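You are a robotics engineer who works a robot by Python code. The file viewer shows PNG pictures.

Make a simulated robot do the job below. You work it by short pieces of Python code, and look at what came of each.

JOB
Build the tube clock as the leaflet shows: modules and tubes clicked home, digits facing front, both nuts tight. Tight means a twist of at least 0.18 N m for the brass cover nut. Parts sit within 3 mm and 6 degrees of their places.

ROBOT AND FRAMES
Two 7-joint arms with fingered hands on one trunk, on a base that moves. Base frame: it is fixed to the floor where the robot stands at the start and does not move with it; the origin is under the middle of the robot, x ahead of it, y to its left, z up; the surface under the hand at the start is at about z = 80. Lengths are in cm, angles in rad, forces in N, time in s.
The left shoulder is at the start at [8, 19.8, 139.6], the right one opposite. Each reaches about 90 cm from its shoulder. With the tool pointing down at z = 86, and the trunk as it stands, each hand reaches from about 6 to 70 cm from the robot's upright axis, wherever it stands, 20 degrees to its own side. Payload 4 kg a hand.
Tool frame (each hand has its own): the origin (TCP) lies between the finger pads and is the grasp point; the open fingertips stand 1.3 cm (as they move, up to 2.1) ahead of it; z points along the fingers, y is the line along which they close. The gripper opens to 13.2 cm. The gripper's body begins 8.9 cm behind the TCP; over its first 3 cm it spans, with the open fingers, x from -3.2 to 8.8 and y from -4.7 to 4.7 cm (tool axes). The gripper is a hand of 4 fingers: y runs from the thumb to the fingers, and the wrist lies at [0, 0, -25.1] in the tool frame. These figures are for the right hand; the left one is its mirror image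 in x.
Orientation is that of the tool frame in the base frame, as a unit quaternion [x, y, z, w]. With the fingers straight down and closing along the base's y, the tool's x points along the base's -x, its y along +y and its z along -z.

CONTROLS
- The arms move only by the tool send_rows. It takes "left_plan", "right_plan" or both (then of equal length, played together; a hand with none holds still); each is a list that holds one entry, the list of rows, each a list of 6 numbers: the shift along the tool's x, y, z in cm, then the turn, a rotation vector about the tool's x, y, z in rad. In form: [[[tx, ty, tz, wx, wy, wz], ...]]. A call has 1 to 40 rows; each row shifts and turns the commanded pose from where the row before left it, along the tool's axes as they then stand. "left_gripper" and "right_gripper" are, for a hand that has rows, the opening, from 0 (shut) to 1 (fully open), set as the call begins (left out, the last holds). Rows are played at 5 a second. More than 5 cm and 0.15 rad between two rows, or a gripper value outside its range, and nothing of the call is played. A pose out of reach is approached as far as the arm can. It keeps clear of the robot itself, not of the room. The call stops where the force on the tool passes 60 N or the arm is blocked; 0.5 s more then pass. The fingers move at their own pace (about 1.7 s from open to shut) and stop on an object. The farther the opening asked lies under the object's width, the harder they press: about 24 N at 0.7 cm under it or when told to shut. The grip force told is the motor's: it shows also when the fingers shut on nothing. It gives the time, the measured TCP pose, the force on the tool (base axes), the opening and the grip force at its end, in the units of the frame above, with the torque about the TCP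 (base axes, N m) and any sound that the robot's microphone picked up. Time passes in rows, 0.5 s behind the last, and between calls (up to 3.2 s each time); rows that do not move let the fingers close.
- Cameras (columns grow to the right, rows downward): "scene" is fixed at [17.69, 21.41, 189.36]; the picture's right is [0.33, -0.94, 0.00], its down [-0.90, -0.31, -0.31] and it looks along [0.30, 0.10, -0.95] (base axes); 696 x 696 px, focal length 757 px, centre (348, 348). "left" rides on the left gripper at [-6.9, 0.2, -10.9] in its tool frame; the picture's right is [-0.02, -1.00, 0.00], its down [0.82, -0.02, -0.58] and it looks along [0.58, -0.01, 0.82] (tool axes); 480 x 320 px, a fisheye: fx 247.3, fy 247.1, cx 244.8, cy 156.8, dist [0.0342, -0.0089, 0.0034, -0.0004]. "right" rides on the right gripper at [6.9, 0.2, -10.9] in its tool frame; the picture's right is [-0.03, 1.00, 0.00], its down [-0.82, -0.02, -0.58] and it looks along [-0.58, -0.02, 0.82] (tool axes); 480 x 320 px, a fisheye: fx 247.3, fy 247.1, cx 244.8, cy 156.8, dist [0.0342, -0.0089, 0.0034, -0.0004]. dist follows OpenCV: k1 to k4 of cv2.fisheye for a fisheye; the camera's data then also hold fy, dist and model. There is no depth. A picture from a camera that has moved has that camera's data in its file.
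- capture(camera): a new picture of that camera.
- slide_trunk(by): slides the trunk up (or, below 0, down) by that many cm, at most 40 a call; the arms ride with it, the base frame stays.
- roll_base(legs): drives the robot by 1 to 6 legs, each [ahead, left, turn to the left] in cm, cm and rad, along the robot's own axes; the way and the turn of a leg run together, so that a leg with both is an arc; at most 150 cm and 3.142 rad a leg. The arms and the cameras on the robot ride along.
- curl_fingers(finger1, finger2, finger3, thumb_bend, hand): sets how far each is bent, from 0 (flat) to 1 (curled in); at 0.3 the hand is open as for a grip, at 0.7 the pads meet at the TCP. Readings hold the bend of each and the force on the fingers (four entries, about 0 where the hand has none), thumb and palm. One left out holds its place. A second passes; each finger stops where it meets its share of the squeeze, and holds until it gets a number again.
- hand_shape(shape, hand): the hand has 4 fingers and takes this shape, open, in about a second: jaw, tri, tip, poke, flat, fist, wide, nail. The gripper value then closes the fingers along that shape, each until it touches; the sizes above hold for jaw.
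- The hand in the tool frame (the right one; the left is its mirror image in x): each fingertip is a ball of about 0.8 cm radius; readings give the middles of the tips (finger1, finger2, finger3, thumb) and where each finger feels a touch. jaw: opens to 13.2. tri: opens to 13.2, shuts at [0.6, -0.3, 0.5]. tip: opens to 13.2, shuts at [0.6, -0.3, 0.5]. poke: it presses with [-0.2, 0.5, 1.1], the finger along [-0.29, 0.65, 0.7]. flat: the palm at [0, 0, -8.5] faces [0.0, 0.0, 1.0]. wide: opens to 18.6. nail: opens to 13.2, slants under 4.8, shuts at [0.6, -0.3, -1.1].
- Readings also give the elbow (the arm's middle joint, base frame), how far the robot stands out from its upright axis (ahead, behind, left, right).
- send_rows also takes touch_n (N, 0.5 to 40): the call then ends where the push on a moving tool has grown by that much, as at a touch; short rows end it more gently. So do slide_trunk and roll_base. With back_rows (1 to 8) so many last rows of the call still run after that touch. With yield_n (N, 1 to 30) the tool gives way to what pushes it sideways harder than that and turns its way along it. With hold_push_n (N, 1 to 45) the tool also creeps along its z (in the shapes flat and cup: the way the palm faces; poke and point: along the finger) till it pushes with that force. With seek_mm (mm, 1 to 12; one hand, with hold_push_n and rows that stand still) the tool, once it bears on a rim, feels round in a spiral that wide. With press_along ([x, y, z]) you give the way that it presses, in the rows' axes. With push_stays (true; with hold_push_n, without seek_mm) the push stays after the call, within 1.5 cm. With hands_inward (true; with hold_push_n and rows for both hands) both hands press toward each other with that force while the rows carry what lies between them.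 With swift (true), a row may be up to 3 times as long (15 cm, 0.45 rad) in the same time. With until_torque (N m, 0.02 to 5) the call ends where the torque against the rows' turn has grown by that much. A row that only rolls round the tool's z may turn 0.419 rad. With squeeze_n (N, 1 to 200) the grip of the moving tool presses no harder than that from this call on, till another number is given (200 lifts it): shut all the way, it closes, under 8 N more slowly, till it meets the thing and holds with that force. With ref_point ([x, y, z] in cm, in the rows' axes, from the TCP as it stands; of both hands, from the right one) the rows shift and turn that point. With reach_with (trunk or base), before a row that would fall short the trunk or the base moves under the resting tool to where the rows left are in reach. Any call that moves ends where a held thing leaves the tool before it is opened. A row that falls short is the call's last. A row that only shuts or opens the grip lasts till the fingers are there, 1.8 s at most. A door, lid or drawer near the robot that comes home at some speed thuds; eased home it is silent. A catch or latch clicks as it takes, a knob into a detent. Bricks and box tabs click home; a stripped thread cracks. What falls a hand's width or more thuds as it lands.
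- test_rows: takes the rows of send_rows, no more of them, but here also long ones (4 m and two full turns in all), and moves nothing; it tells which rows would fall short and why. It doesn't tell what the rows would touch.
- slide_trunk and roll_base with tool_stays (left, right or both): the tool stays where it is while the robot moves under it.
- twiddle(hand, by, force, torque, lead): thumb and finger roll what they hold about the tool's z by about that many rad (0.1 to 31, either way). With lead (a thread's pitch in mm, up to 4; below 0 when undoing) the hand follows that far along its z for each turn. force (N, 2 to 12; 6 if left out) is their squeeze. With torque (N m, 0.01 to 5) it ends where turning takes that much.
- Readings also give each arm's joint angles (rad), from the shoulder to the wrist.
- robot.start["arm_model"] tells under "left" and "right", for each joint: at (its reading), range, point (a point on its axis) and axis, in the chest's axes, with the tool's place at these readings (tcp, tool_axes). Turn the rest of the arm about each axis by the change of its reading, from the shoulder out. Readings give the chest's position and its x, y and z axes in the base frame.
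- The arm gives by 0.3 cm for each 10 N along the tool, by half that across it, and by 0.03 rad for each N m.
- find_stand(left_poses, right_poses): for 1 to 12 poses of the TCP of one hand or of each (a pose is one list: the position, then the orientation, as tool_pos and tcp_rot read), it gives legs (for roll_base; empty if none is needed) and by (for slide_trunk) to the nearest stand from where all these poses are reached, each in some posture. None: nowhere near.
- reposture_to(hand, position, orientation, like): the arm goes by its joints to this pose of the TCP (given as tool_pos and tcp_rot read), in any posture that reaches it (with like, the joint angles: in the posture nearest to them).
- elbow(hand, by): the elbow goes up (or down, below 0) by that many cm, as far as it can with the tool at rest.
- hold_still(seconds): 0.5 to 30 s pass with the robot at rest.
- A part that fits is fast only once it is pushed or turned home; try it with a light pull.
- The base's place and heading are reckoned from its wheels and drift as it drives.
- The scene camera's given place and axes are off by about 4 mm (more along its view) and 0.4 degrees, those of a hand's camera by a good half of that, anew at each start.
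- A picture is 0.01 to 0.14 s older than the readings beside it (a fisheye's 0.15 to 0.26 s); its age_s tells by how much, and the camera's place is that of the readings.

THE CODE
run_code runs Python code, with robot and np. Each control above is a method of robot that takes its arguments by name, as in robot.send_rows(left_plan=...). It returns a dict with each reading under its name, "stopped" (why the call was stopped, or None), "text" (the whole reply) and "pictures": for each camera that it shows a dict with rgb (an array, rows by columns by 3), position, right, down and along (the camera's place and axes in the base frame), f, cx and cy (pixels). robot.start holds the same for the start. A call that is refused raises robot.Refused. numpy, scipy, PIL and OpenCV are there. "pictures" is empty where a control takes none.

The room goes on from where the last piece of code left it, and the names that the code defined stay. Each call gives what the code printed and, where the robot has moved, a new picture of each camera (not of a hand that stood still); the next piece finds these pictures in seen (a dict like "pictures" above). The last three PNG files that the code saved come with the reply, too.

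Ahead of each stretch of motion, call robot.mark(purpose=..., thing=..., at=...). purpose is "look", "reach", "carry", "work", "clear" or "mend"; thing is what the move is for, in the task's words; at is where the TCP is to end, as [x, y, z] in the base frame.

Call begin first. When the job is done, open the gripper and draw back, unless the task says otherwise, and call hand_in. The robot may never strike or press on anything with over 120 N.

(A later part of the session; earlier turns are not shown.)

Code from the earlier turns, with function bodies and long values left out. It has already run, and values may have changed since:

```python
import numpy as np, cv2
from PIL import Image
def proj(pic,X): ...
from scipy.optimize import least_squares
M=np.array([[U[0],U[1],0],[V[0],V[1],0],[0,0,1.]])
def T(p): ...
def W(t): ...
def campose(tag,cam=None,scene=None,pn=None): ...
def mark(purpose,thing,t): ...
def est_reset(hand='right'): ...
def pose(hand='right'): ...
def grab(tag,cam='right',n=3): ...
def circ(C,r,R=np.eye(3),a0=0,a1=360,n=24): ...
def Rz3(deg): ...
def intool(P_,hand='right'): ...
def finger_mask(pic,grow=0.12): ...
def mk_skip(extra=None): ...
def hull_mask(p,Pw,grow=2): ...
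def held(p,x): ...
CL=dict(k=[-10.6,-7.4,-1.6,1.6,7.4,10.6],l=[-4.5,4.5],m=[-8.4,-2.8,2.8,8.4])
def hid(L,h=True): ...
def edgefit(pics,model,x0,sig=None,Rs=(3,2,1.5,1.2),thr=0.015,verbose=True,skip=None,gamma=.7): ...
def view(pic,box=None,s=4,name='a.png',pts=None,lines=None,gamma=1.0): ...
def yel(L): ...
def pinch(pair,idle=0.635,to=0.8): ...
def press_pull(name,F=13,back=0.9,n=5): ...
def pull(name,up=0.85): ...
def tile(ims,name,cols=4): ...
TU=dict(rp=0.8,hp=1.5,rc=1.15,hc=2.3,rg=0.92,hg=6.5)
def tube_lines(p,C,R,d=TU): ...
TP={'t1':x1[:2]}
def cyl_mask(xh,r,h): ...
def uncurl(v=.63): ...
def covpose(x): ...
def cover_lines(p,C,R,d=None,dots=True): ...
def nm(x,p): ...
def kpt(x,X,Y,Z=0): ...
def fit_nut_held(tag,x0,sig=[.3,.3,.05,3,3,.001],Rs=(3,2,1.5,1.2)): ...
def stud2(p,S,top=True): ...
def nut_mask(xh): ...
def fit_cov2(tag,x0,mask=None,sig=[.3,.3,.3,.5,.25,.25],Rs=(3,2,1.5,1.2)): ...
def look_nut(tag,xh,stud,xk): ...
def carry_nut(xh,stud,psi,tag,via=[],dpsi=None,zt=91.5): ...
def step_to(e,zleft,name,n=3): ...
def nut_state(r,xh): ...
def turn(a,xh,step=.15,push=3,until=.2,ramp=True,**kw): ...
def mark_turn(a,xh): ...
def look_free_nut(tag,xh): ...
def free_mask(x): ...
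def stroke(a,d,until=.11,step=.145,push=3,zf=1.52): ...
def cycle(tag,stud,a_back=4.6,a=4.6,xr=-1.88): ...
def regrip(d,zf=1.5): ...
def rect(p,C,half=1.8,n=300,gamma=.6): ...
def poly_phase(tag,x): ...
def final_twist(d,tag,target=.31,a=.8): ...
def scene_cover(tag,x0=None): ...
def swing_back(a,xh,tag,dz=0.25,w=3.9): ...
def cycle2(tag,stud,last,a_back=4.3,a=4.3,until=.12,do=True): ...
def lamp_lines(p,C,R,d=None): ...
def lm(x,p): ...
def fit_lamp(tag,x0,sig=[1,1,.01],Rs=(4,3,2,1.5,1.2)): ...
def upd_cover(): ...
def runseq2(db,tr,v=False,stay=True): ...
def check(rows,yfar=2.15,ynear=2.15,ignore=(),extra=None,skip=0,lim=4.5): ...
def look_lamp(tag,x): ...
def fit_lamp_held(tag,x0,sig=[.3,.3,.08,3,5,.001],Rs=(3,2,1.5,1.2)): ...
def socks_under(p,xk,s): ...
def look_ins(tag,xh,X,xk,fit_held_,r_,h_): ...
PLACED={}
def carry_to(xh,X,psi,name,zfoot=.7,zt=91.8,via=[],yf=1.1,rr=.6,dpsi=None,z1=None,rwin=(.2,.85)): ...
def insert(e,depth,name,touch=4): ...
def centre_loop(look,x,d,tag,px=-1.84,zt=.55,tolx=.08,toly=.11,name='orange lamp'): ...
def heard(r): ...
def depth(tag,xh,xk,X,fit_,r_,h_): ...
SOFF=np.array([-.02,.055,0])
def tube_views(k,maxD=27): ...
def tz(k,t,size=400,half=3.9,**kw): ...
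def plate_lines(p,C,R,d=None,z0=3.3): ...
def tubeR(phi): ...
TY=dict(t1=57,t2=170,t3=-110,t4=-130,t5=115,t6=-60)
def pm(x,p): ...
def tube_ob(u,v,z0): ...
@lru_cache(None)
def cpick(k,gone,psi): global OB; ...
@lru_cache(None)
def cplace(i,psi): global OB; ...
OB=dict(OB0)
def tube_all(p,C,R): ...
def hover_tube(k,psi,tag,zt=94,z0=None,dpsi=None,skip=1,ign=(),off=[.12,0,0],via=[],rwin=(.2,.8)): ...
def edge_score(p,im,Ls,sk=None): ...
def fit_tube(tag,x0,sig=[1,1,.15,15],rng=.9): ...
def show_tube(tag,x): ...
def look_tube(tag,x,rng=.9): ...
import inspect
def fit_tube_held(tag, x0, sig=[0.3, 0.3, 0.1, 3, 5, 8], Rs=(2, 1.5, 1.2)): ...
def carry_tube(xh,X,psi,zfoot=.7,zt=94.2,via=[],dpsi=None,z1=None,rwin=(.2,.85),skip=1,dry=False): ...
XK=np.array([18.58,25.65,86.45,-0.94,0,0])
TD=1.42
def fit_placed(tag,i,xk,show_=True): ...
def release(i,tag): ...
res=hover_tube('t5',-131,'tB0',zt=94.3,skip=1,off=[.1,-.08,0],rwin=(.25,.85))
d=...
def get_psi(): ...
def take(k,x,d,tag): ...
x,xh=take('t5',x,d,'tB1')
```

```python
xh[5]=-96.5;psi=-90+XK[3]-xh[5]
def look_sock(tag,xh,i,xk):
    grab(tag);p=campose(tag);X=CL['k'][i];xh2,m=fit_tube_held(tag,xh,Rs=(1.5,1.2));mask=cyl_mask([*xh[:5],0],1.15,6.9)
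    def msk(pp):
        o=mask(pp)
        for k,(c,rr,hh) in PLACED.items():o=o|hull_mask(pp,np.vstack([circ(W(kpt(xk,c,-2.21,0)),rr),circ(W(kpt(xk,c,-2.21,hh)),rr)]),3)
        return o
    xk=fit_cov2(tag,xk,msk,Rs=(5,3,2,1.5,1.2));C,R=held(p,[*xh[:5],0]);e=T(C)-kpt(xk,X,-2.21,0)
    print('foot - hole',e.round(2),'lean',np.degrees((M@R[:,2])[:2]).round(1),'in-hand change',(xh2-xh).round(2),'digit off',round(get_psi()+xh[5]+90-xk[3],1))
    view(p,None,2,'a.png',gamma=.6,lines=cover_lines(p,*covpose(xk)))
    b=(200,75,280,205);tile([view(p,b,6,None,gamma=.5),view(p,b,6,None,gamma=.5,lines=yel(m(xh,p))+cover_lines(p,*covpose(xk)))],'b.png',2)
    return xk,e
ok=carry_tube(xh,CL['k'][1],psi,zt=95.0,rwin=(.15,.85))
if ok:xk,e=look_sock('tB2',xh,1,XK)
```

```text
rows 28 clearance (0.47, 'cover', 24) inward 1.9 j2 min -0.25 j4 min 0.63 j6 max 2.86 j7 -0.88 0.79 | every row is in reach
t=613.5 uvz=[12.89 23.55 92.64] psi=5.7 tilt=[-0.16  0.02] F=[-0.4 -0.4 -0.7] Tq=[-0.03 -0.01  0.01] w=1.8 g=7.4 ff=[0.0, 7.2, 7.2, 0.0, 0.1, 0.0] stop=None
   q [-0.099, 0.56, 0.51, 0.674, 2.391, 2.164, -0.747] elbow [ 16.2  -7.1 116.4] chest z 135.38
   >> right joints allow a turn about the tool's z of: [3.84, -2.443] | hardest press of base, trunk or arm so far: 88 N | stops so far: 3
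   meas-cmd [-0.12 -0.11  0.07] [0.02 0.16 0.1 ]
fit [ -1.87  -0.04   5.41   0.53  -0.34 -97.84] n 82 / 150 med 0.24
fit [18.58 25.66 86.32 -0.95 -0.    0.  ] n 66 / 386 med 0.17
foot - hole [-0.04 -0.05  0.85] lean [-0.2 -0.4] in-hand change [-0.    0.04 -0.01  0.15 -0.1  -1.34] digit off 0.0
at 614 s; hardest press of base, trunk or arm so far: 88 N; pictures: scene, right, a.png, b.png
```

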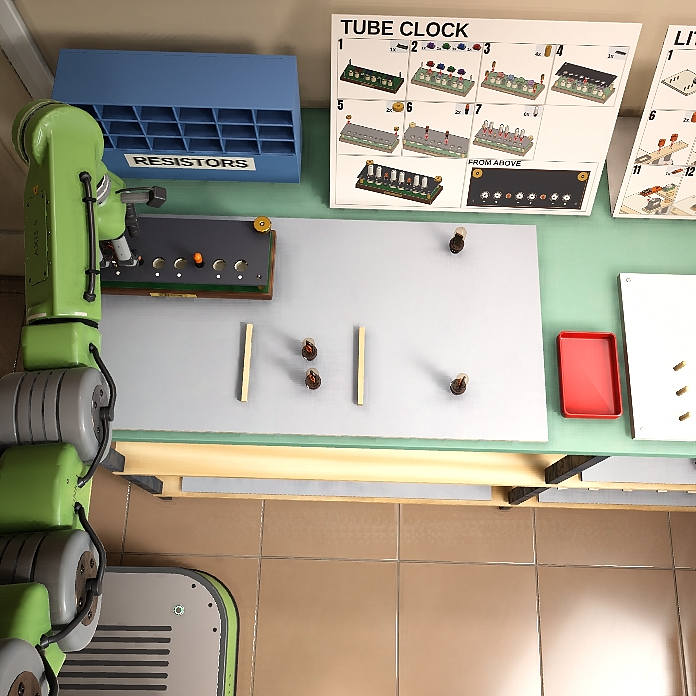

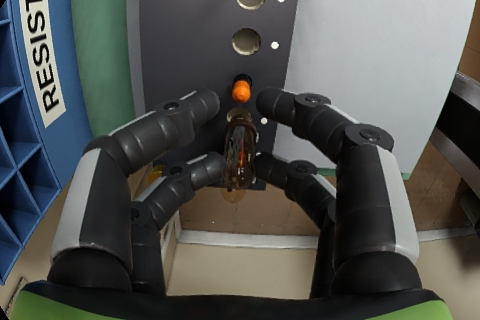

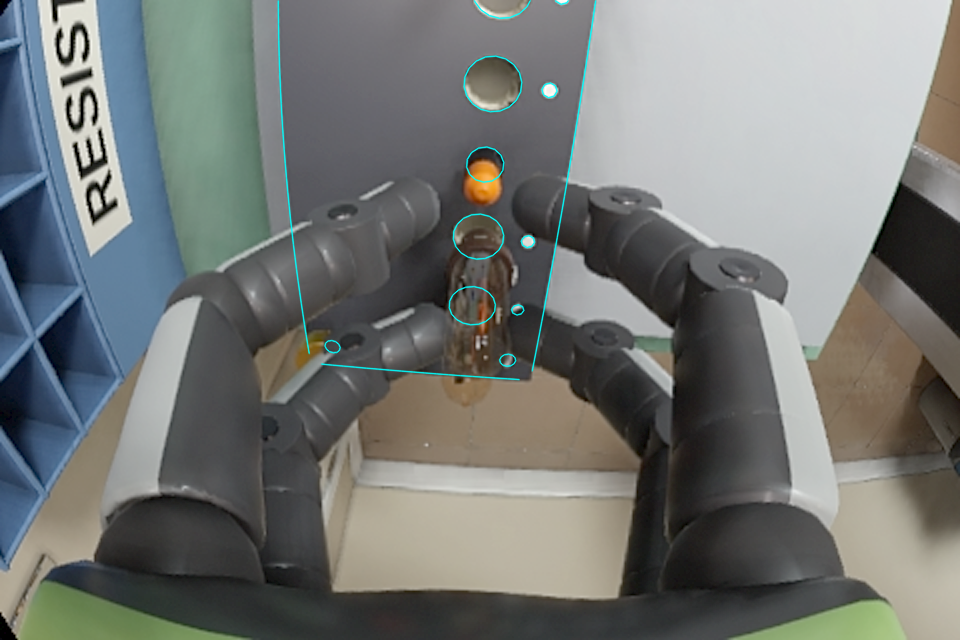

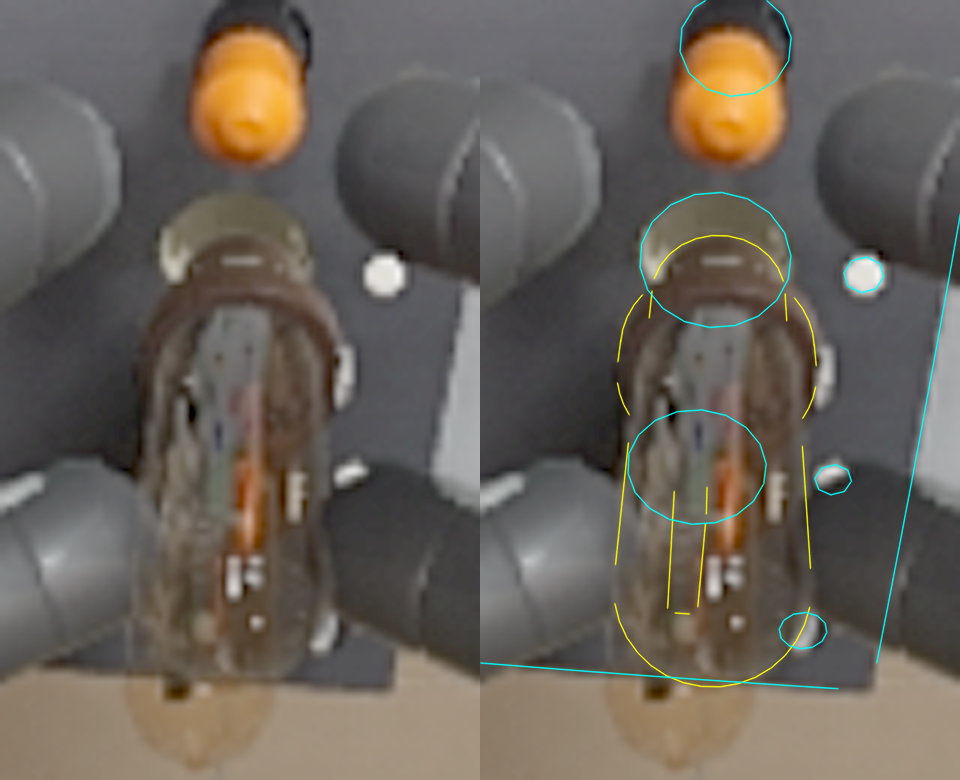

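```python
def seat(e,i,tag,xh):
    r=insert(e-SOFF,1.65,'tube');sn='snap' in r['text'] or 'click' in r['text'];f=None
    if sn:
        press_pull('tube',F=8,n=4);f=pull('tube',0.75)
    grab(tag);p=campose(tag);xk=fit_cov2(tag,XK,cyl_mask([*xh[:5],0],1.15,6.9));C,R=held(p,[*xh[:5],0]);print('foot-hole',(T(C)-kpt(xk,CL['k'][i],-2.21,0)).round(2))
    view(p,(200,75,280,205),6,'b.png',gamma=.5,lines=yel(tube_all(p,C,R@Rz3(xh[5])))+cover_lines(p,*covpose(xk)))
    return sn,f
sn,f=seat(e+[-.03,0.02,-.05],1,'tB3',xh)
```

```text
t=616.3 uvz=[13.05 23.81 90.47] psi=5.7 tilt=[-0.32  0.03] F=[-1.  -0.6  0.4] Tq=[-0.04  0.01 -0.01] w=1.8 g=8.5 ff=[0.1, 8.6, 8.3, 0.0, 0.0, 0.0] stop=stopped in row 12 (right hand): the force on the tool changed by as much as was asked; the commanded pose now lies on the row's line, as far along as the tool got
   q [-0.098, 0.593, 0.435, 0.66, 2.443, 2.075, -0.698] elbow [ 16.4  -6.9 115.6] chest z 135.38
   >> right joints allow a turn about the tool's z of: [3.665, -2.443] | heard: snap | hardest press of base, trunk or arm so far: 88 N | stops so far: 3 | stopped in row 12 (right hand): the force on the tool changed by as much as was asked; the commanded pose now lies on the row's line, as far along as the tool got
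foot below cover top 1.32 [[1.85, 1.66, 0.47], [-1.82, 1.45, 0.18], [-1.83, -1.48, 0.27], [1.88, -1.61, 0.55]]
t=617.3 uvz=[13.06 23.82 90.35] psi=5.7 tilt=[-0.39  0.12] F=[-1.9 -1.7  7.1] Tq=[-0.04  0.12  0.03] w=1.8 g=9.8 ff=[0.0, 10.4, 8.6, 0.1, 0.0, 0.0] stop=None
   q [-0.096, 0.602, 0.422, 0.656, 2.454, 2.063, -0.691] elbow [ 16.5  -6.9 116. ] chest z 135.58
   >> right joints allow a turn about the tool's z of: [3.665, -2.443] | hardest press of base, trunk or arm so far: 88 N | stops so far: 3
pull [-1.  -2.1 -2.8] z [12.94 23.92 90.51] [0.1, 8.4, 6.5, 0.0, 0.1, 0.1] []
fit [18.56 25.7  86.45 -0.85  0.01  0.12] n 85 / 386 med 0.15
foot-hole [-0.06  0.2  -1.36]
at 619 s; hardest press of base, trunk or arm so far: 88 N; pictures: scene, right, b.png
```

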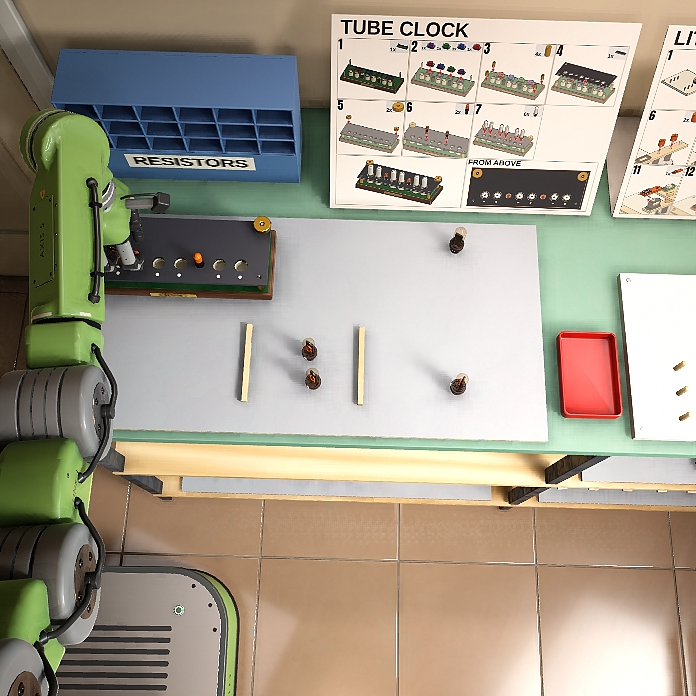

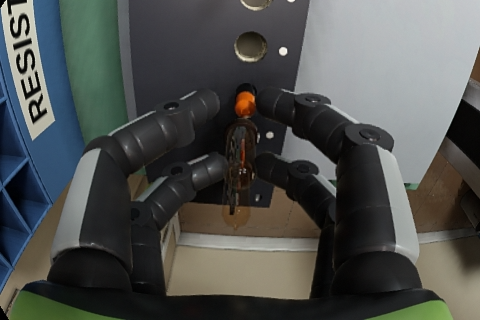

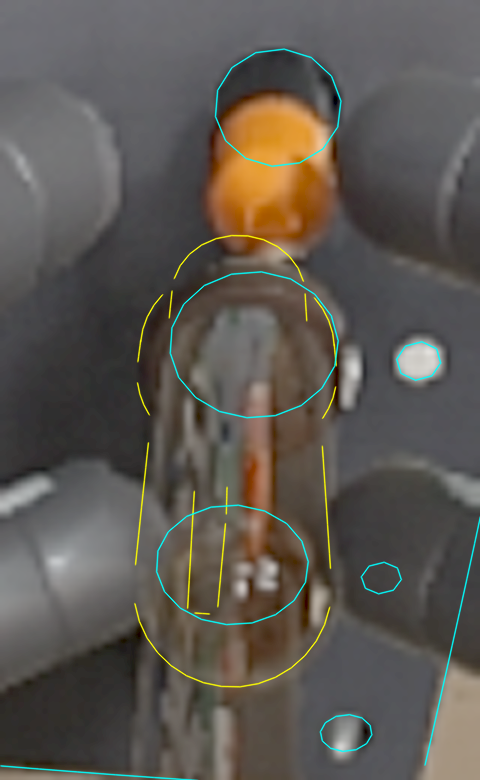

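```python
release(1,'tB4')
for k in('t4','t3'):
    xx=fit_tube('tB0',np.r_[TP[k][0]+.15,TP[k][1]-.1,81.05,TY[k]],rng=.5);print(k,xx.round(2),TP[k],TY[k])
res=hover_tube('t4',-41,'tC0',zt=94.3,skip=1,off=[.15,-.1,0],rwin=(.25,.85))
if res:x,d=res
```

```text
open [[1.85, 2.19, 0.51], [-1.76, 2.3, 0.53], [-1.89, -2.26, 0.47], [1.83, -2.23, 0.42]] [0.1, 0.0, 0.1, 0.0, 0.0, 0.1]
fit [18.53 25.64 86.42 -0.82 -0.03  0.15] n 94 / 386 med 0.17
fit [ 11.1   23.6   85.   -94.64] n 77 / 150 med 0.32
placed 1 digit off -3.8 pos off [ 0.02  0.01 -0.02]
fit [  40.19    6.68   81.14 -129.72] n 99 / 150 med 0.15
t4 [  40.19    6.68   81.14 -129.72] [40.0064432   6.81414221] -131.8050324885902
fit [  39.53   11.21   81.11 -122.96] n 65 / 150 med 0.16
t3 [  39.53   11.21   81.11 -122.96] [39.29270851 11.26826935] -120.0
rows 18 clearance (0.78, 't4', 14) inward 0.6 j2 min -0.07 j4 min 0.65 j6 max 2.56 j7 -0.98 -0.7 | every row is in reach
t=623.6 uvz=[41.61  5.29 88.7 ] psi=-40.8 tilt=[-0.19 -0.17] F=[-0.4  0.2  0.8] Tq=[-0.01  0.01 -0.01] w=2.99 g=0.0 ff=[0.0, 0.0, 0.0, 0.1, 0.0, 0.0] stop=None
   q [0.546, -0.03, 0.787, 1.094, 2.267, 2.354, -0.707] elbow [ 26.1 -21.  108.7] chest z 135.42
   >> right joints allow a turn about the tool's z of: [3.84, -2.443] | hardest press of base, trunk or arm so far: 88 N | stops so far: 3
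   meas-cmd [ 0.08 -0.23  0.05] [-0.17  0.19  0.25]
fit [  40.16    6.79   81.06 -139.02] n 108 / 150 med 0.2
glass in tool [-1.96 -0.13  2.66] digit az -139.0
at 624 s; hardest press of base, trunk or arm so far: 88 N; pictures: scene, right, a.png, b.png
```

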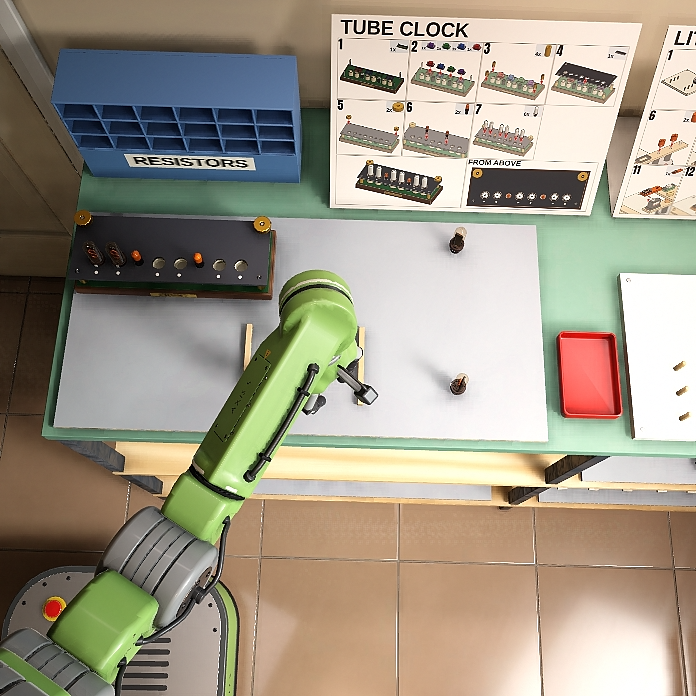

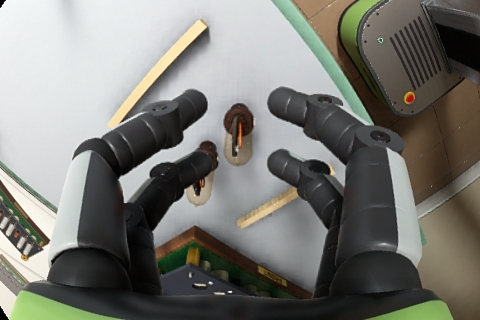

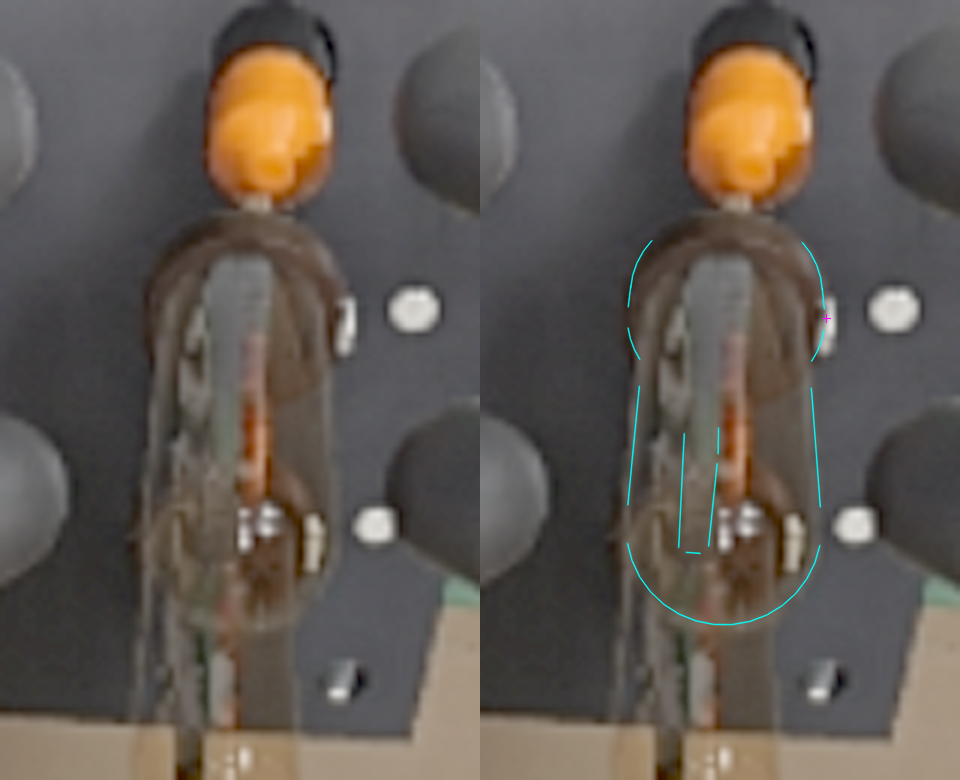

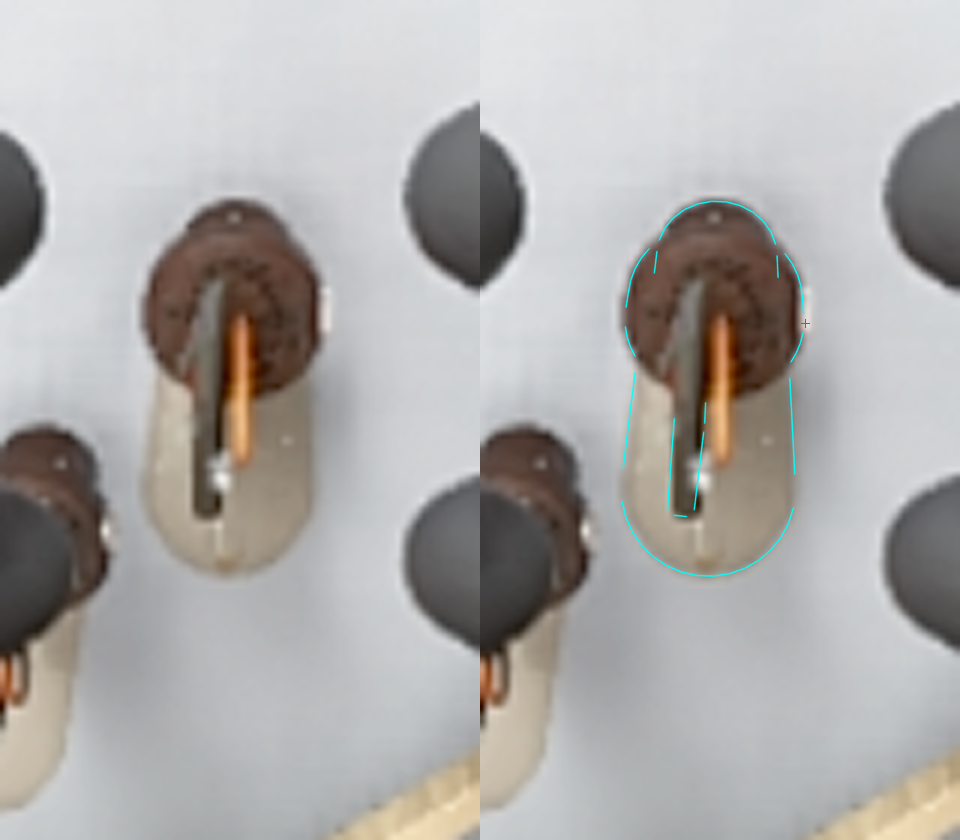

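```python
x[3]=-131
x,xh=take('t4',x,d,'tC1')
```

```text
fit [  40.19    6.75   81.07 -142.57] n 110 / 150 med 0.2
glass in tool [-1.79  0.05  0.51] digit az -142.6
True [-1.79  0.05  0.51]
pinch ff [0.0, 7.2, 7.2, 0.1, 0.0, 0.0] tips [[1.82, 1.62, 0.46], [-1.75, 1.34, 0.31], [-1.81, -1.46, 0.32], [1.76, -1.67, 0.44]] touch [None, [-1.76, 0.9, 0.29], [-1.76, -0.92, 0.2], None] F [0.1 0.5 0.3] None
before [  -1.79    0.04    5.46    0.      0.   -101.73]
fit [  -1.8     0.      5.41    0.37   -1.12 -103.46] n 87 / 150 med 0.2
at 626 s; hardest press of base, trunk or arm so far: 88 N; pictures: scene, right, b.png
```

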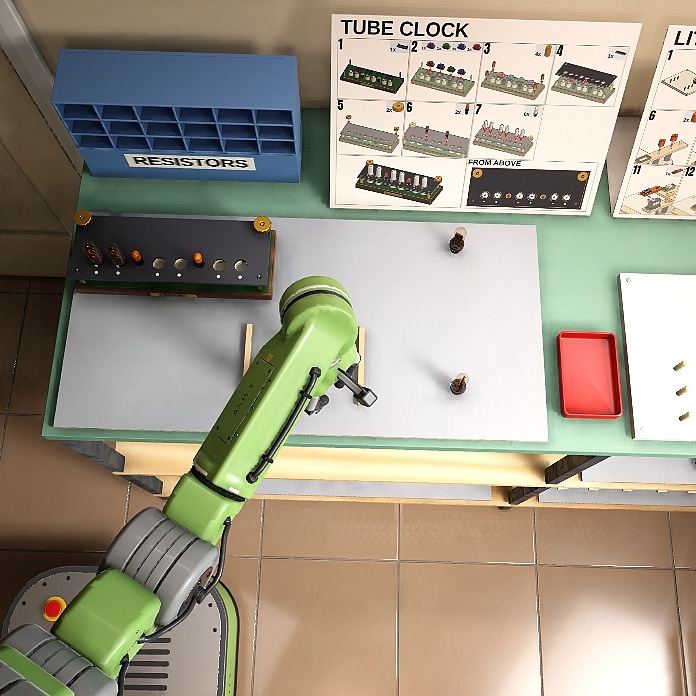

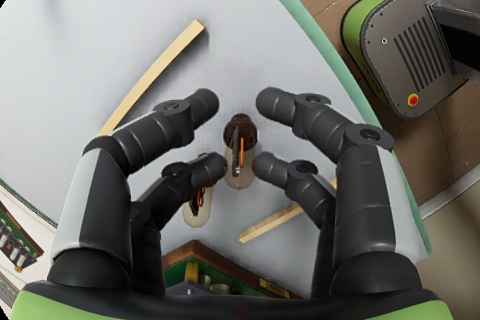

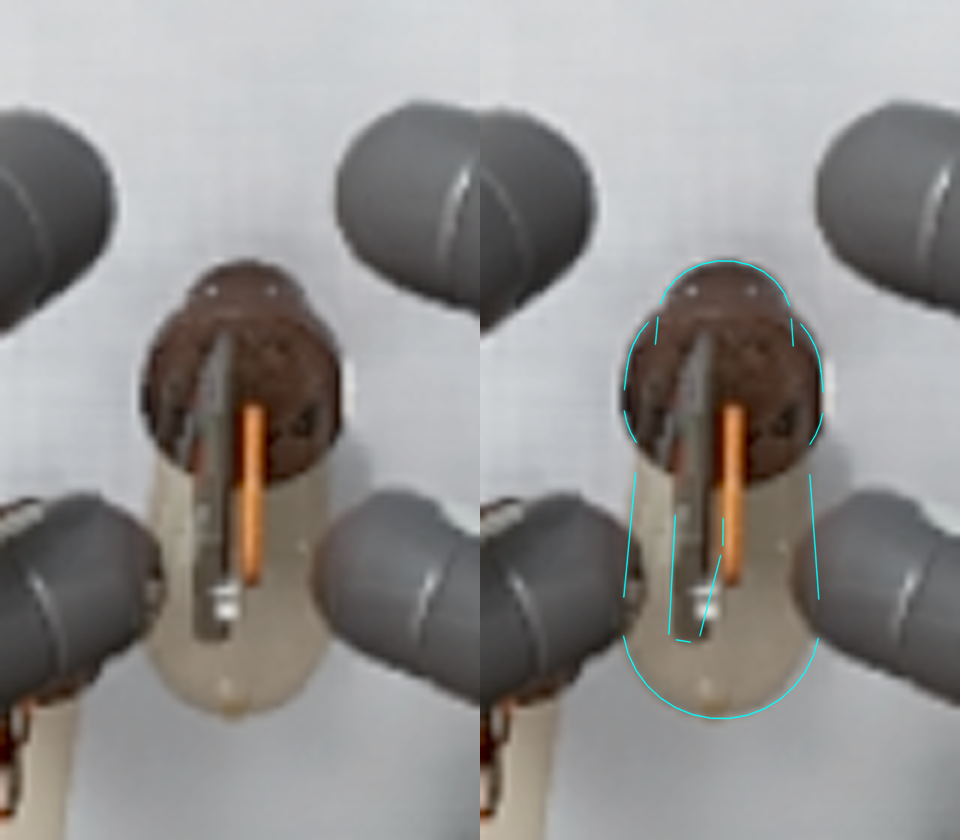

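```python
from scipy.spatial import ConvexHull
from scipy.special import erf
def sdf_poly(Q,G):
    Q=Q[ConvexHull(Q).vertices];E=np.roll(Q,-1,0)-Q;N=np.stack([E[:,1],-E[:,0]],1);N/=np.linalg.norm(N,axis=1,keepdims=True)+1e-12
    return ((G[:,None]-Q[None])*N[None]).sum(-1).max(1)
def dist_line(Q,G):
    A=Q[:-1];E=Q[1:]-A;t=np.clip(((G[:,None]-A)*E).sum(-1)/((E*E).sum(-1)+1e-12),0,1);return np.linalg.norm(G[:,None]-A-t[...,None]*E,axis=-1).min(1)
DG=dict(w=.586,t=.12,o=-.25,z1=5.35,z0=2.4,od=.15,za=3.5,ra=.45,zb=4.35,rb=.40,th=.07,bl=.6)
def dig_layers(p,C,R,G,D):
    P_=lambda a,b,z:C+R@[a,b,z];st=lambda d:.5-.5*erf(d/(1.414*D['bl']))
    Q=proj(p,np.array([P_(D['o']+a*D['t'],b*D['w'],z) for a in(-1,1) for b in(-1,1) for z in(D['z0'],D['z1'])]));ap=st(sdf_poly(Q,G))
    tt=np.linspace(0,2*np.pi,25);sc=p['f']/np.linalg.norm(p['position']-P_(0,0,4))
    dd=np.minimum(*[dist_line(proj(p,C+np.stack([np.full(25,D['od']),r*np.cos(tt),z+r*np.sin(tt)],1)@R.T),G) for z,r in((D['za'],D['ra']),(D['zb'],D['rb']))])
    ad=st(dd-D['th']*sc)-st(dd+D['th']*sc)
    ac=st(sdf_poly(proj(p,np.vstack([circ(P_(0,0,TU['hc']),TU['rc'],R),circ(P_(0,0,TU['hp']),TU['rc'],R)])),G))
    cl=R.T@(p['position']-C)
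    if cl[0]<D['o']:ad=ad*(1-ap)
    ap=ap*(1-ad);rest=1-ap-ad
    return np.stack([ad,ap*ac,ap*(1-ac),rest*ac,rest*(1-ac)],1)
def dig_roi(p,C,R,zlo=2.6):
    m=hull_mask(p,np.vstack([circ(C+R@[0,0,zlo],.62,R),circ(C+R@[0,0,5.7],.76,R)]),0) if 'g' in inspect.signature(hull_mask).parameters or True else None
    m=m&~finger_mask(p,.05) if p.get('tool_pos') is not None else m
    yy,xx=np.nonzero(m);return np.stack([xx,yy],1).astype(float),(p['rgb'][yy,xx]/255.)**.7
def dig_res(p,C,R,G,I,D,ret=False):
    A=dig_layers(p,C,R,G,D);w=np.ones(len(G))
    for i in range(3):
        c=np.linalg.solve((A*w[:,None]).T@A+1e-3*np.eye(5),(A*w[:,None]).T@I);r=A@c-I;n=np.linalg.norm(r,axis=1);w=1/(1+(n/.08)**2)
    if ret:return A@c,c
    return .08*np.sqrt(np.log1p((n/.08)**2))
def pose_only(tag,x0):
    p=campose(tag);x=edgefit([p],lambda x,pp:tube_lines(pp,W(x),np.eye(3)),np.array(x0[:3],float),sig=[1,1,.05],skip=mk_skip(),Rs=(2,1.5,1.2),verbose=False);return p,x
DS=[('R12',[30.71,2.52,81.02],-62.5),('R10',[30.75,2.61,81.0],-62.5),('tB0',[38,2.23,81.09],134),('tB10',[38.04,2.17,81.06],134),('tB0',[40.19,6.68,81.14],-130),('tC0',[40.16,6.79,81.06],-130),('tC10',[40.19,6.75,81.07],-130)]
DD=[]
for t,c,a in DS:
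    p,c=pose_only(t,c);G,I=dig_roi(p,W(c),np.eye(3));DD.append((p,c,a,G,I));print(t,c.round(2),len(G))
def dig_show(p,C,R,G,I,D):
    Im,c=dig_res(p,C,R,G,I,D,True);a=(p['rgb']/255.)**.7;b=a.copy();b[G[:,1].astype(int),G[:,0].astype(int)]=np.clip(Im,0,1)
    x0,y0=G.min(0).astype(int)-4;x1,y1=G.max(0).astype(int)+5
    return cv2.resize((255*np.hstack([a[y0:y1,x0:x1],b[y0:y1,x0:x1]])).astype(np.uint8),None,fx=5,fy=5,interpolation=cv2.INTER_CUBIC)
tile([dig_show(p,W(c),tubeR(a),G,I,DG) for p,c,a,G,I in DD],'a.png',4)
```

```text
R12 [30.71  2.52 81.02] 1141
R10 [30.76  2.6  81.  ] 1124
tB0 [37.99  2.23 81.1 ] 867
tB10 [38.04  2.17 81.06] 1150
tB0 [40.2   6.69 81.16] 733
tC0 [40.17  6.79 81.07] 873
tC10 [40.2   6.75 81.07] 1146
at 626 s; hardest press of base, trunk or arm so far: 88 N; pictures: a.png
```

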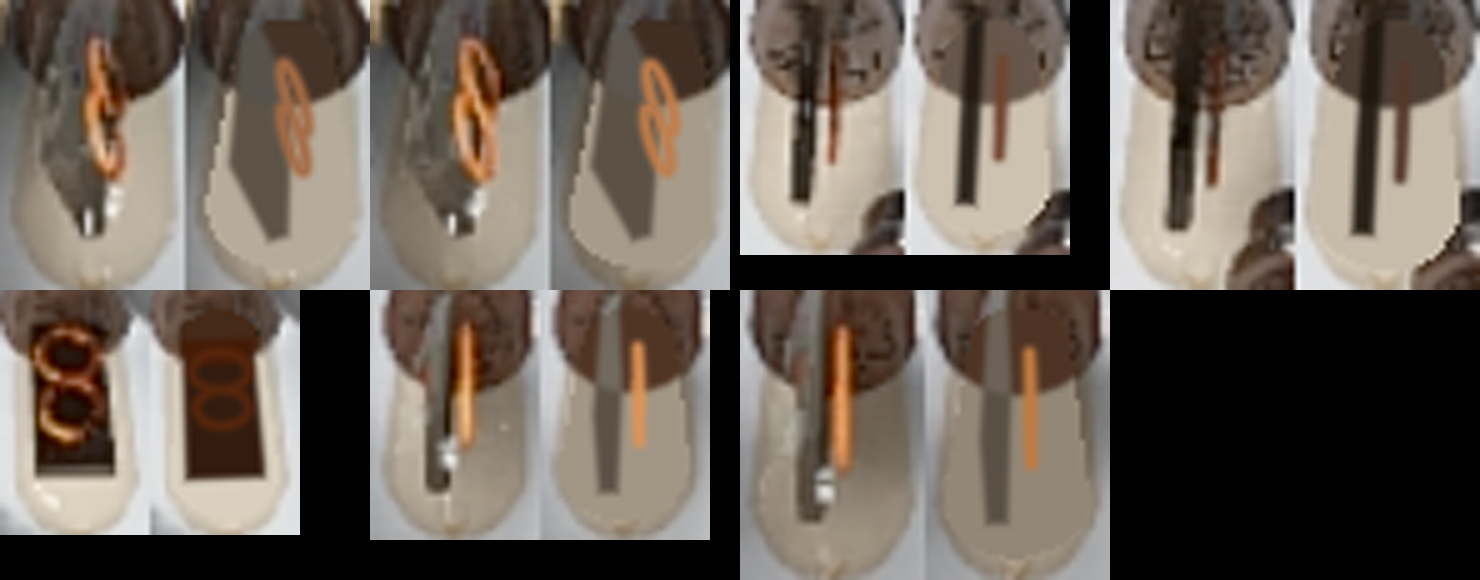

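```python
import time
keys=['w','t','o','z1','z0','od','za','ra','zb','rb','th','bl'];D0=dict(DG,za=3.25,ra=.5,zb=4.4,rb=.46,z0=2.2,t=.135)
def ff(v):
    D=dict(zip(keys,v[:12]));o=[]
    for i,(p,c,a,G,I) in enumerate(DD):
        u=v[12+3*i:15+3*i];o.append(dig_res(p,W(c+[u[0],u[1],0]),tubeR(u[2]),G,I,D));o.append(u[:2]/.03*.1)
    return np.concatenate(o)
v0=np.r_[[D0[k] for k in keys],np.concatenate([[0,0,d_[2]] for d_ in DD])]
t0=time.time();s=least_squares(ff,v0,x_scale=np.r_[np.full(12,.05),np.tile([.03,.03,2],len(DD))],diff_step=None,max_nfev=25);print(time.time()-t0,s.cost)
DG=dict(zip(keys,s.x[:12]));print({k:round(v,3) for k,v in DG.items()});print(s.x[12:].reshape(-1,3).round(2))
tile([dig_show(p,W(c+[u[0],u[1],0]),tubeR(u[2]),G,I,DG) for (p,c,a,G,I),u in zip(DD,s.x[12:].reshape(-1,3))],'a.png',4)
```

```text
80.23676657676697 22.017726636496466
{'w': np.float64(0.595), 't': np.float64(0.141), 'o': np.float64(-0.27), 'z1': np.float64(5.252), 'z0': np.float64(1.982), 'od': np.float64(0.095), 'za': np.float64(2.995), 'ra': np.float64(0.498), 'zb': np.float64(4.245), 'rb': np.float64(0.479), 'th': np.float64(0.061), 'bl': np.float64(0.521)}
[[  -0.01    0.    -59.72]
 [  -0.02    0.02  -61.91]
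 [  -0.      0.04  134.82]
 [  -0.01    0.03  132.89]
 [  -0.      0.01 -131.91]
 [  -0.05    0.02 -131.99]
 [  -0.05    0.03 -131.45]]
at 626 s; hardest press of base, trunk or arm so far: 88 N; pictures: a.png
```

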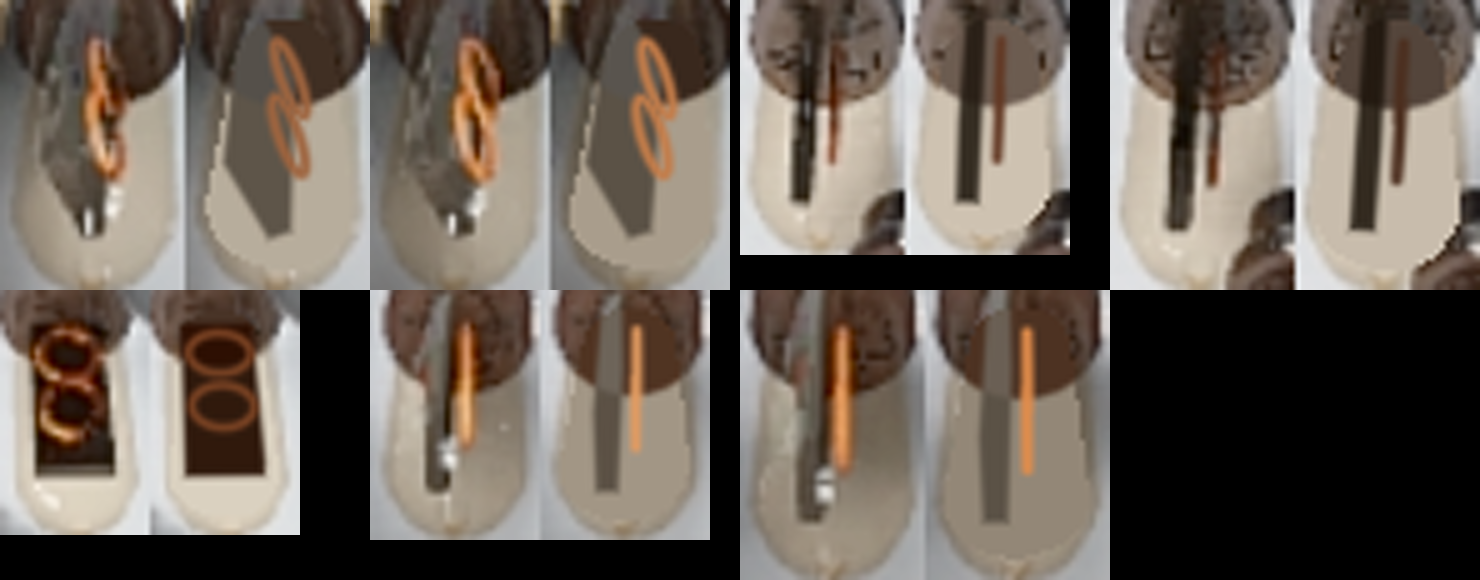

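```python
def dig_layers(p,C,R,G,D):
    P_=lambda a,b,z:C+R@[a,b,z];st=lambda d:.5-.5*erf(d/(1.414*D['bl']))
    Q=proj(p,np.array([P_(D['o']+a*D['t'],b*D['w'],z) for a in(-1,1) for b in(-1,1) for z in(D['z0'],D['z1'])]));ap=st(sdf_poly(Q,G))
    tt=np.linspace(0,2*np.pi,17);sc=p['f']/np.linalg.norm(p['position']-P_(0,0,4))
    dd=np.minimum(*[dist_line(proj(p,C+np.stack([np.full(17,D['od']),D['ra']*np.cos(tt),z+D['rb']*np.sin(tt)],1)@R.T),G) for z in(D['za'],D['zb'])])
    ad=st(dd-D['th']*sc)-st(dd+D['th']*sc)
    ac=st(sdf_poly(proj(p,np.vstack([circ(P_(0,0,TU['hc']),TU['rc'],R,n=20),circ(P_(0,0,TU['hp']),TU['rc'],R,n=10)])),G))
    cl=R.T@(p['position']-C)
    if cl[0]<D['o']:ad=ad*(1-ap)
    ap=ap*(1-ad);rest=1-ap-ad
    return np.stack([ad,ap*ac,ap*(1-ac),rest*ac,rest*(1-ac)],1)
v0=s.x.copy();v0[keys.index('ra')]=.43;v0[keys.index('rb')]=.62;v0[keys.index('za')]=3.03;v0[keys.index('zb')]=4.27
from scipy.sparse import lil_matrix
n_=[len(d_[3])+2 for d_ in DD];sp=lil_matrix((sum(n_),len(v0)));sp[:,:12]=1;o_=0
for i,n in enumerate(n_):sp[o_:o_+n,12+3*i:15+3*i]=1;o_+=n
t0=time.time();s2=least_squares(ff,v0,x_scale=np.r_[np.full(12,.05),np.tile([.03,.03,2],len(DD))],max_nfev=25,jac_sparsity=sp);print(time.time()-t0,s2.cost)
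DG=dict(zip(keys,s2.x[:12]));print({k:round(float(v),3) for k,v in DG.items()});print(s2.x[12:].reshape(-1,3).round(2))
def dig_yaw(p,C,R0,a0,rng=15,show_=None):
    # R0: tube axes with yaw 0; returns the yaw
    G,I=dig_roi(p,C,R0)
    f=lambda u:np.r_[dig_res(p,C+R0@[u[0],u[1],0],R0@Rz3(u[2]),G,I,DG),u[:2]/.03*.1]
    best=min((least_squares(f,[0,0,a0+da],x_scale=[.03,.03,2],max_nfev=15) for da in(-rng/2,0,rng/2)),key=lambda s:s.cost);u=best.x
    if show_:Image.fromarray(dig_show(p,C+R0@[u[0],u[1],0],R0@Rz3(u[2]),G,I,DG)).save(show_)
    return u
def held_yaw(tag,xh,**kw):
    p=campose(tag,pn=np.zeros(6))
    x5=edgefit([p],lambda x,pp:tube_lines(pp,*held(pp,[*x,0])),xh[:5],sig=[.3,.3,.1,3,5],Rs=(2,1.5,1.2),skip=mk_skip(),verbose=False)
    u=dig_yaw(p,*held(p,[*x5,0]),xh[5],**kw);print(tag,x5.round(2),u.round(2));return np.r_[x5,u[2]]
held_yaw('tA0',np.array([-1.96,-0.07,5.44,0.17,-0.57,-69.8]));held_yaw('tB1h',np.array([-1.87,-0.08,5.42,0.38,-0.25,-96.]))
xh[5]=-91;xh=held_yaw('tC1h',xh,show_='b.png')
tile([dig_show(p,W(c+[u[0],u[1],0]),tubeR(u[2]),G,I,DG) for (p,c,a,G,I),u in zip(DD,s2.x[12:].reshape(-1,3))],'a.png',4)
```

```text
38.20128107070923 21.73084612497162
{'w': 0.596, 't': 0.14, 'o': -0.274, 'z1': 5.243, 'z0': 1.958, 'od': 0.092, 'za': 2.983, 'ra': 0.44, 'zb': 4.226, 'rb': 0.604, 'th': 0.058, 'bl': 0.528}
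[[  -0.02    0.    -59.1 ]
 [  -0.02    0.    -59.35]
 [  -0.      0.04  134.75]
 [  -0.      0.03  132.61]
 [   0.      0.02 -131.84]
 [  -0.05    0.02 -131.77]
 [  -0.05    0.03 -131.15]]
tA0 [-1.95 -0.07  5.42  0.14 -0.6 ] [ -0.01  -0.01 -68.19]
tB1h [-1.85 -0.09  5.37  0.66 -0.31] [ -0.02  -0.02 -96.81]
tC1h [-1.79  0.02  5.38 -0.31 -0.8 ] [ -0.05  -0.03 -90.19]
at 626 s; hardest press of base, trunk or arm so far: 88 N; pictures: b.png, a.png
```

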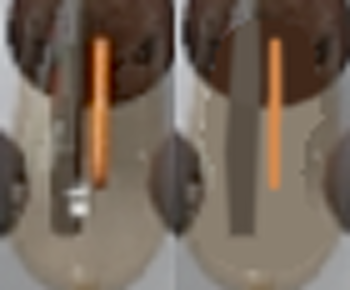

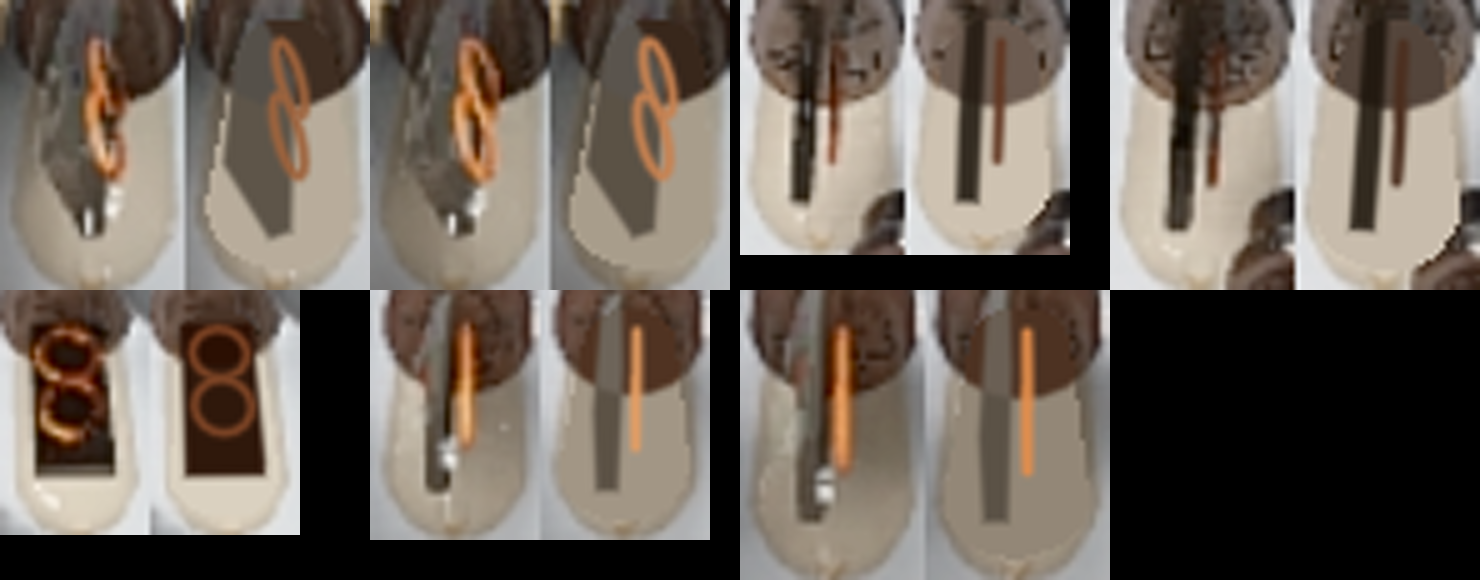

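```python
xh[5]=-90.4;xh[2]=5.41;psi=-90+XK[3]-xh[5]
ok=carry_tube(xh,CL['k'][2],psi,zt=94.6,rwin=(.2,.85))
if ok:xk,e=look_sock('tC2',xh,2,XK)
```

```text
rows 17 clearance (0.47, 'cover', 13) inward 0.4 j2 min -0.05 j4 min 0.71 j6 max 2.57 j7 -0.92 -0.65 | every row is in reach
t=629.5 uvz=[18.75 23.62 92.63] psi=-0.9 tilt=[-0.23  0.12] F=[-1.4 -0.6  0.5] Tq=[ 0.01 -0.    0.02] w=1.82 g=7.0 ff=[0.0, 7.2, 7.1, 0.1, 0.1, 0.1] stop=None
   q [0.003, 0.548, 0.497, 0.714, 2.377, 2.187, -0.75] elbow [ 19.   -7.4 115.8] chest z 135.27
   >> right joints allow a turn about the tool's z of: [3.84, -2.443] | hardest press of base, trunk or arm so far: 88 N | stops so far: 3
   meas-cmd [0.01 0.15 0.07] [ 0.12  0.23 -0.38]
fit [ -1.77   0.01   5.4   -0.32  -0.54 -88.82] n 89 / 150 med 0.21
fit [18.56 25.57 86.43 -0.73  0.03  0.11] n 92 / 386 med 0.2
foot - hole [0.01 0.13 0.74] lean [-0.7  0.3] in-hand change [ 0.02 -0.   -0.01 -0.01  0.26  1.58] digit off -0.3
at 630 s; hardest press of base, trunk or arm so far: 88 N; pictures: scene, right, a.png, b.png
```

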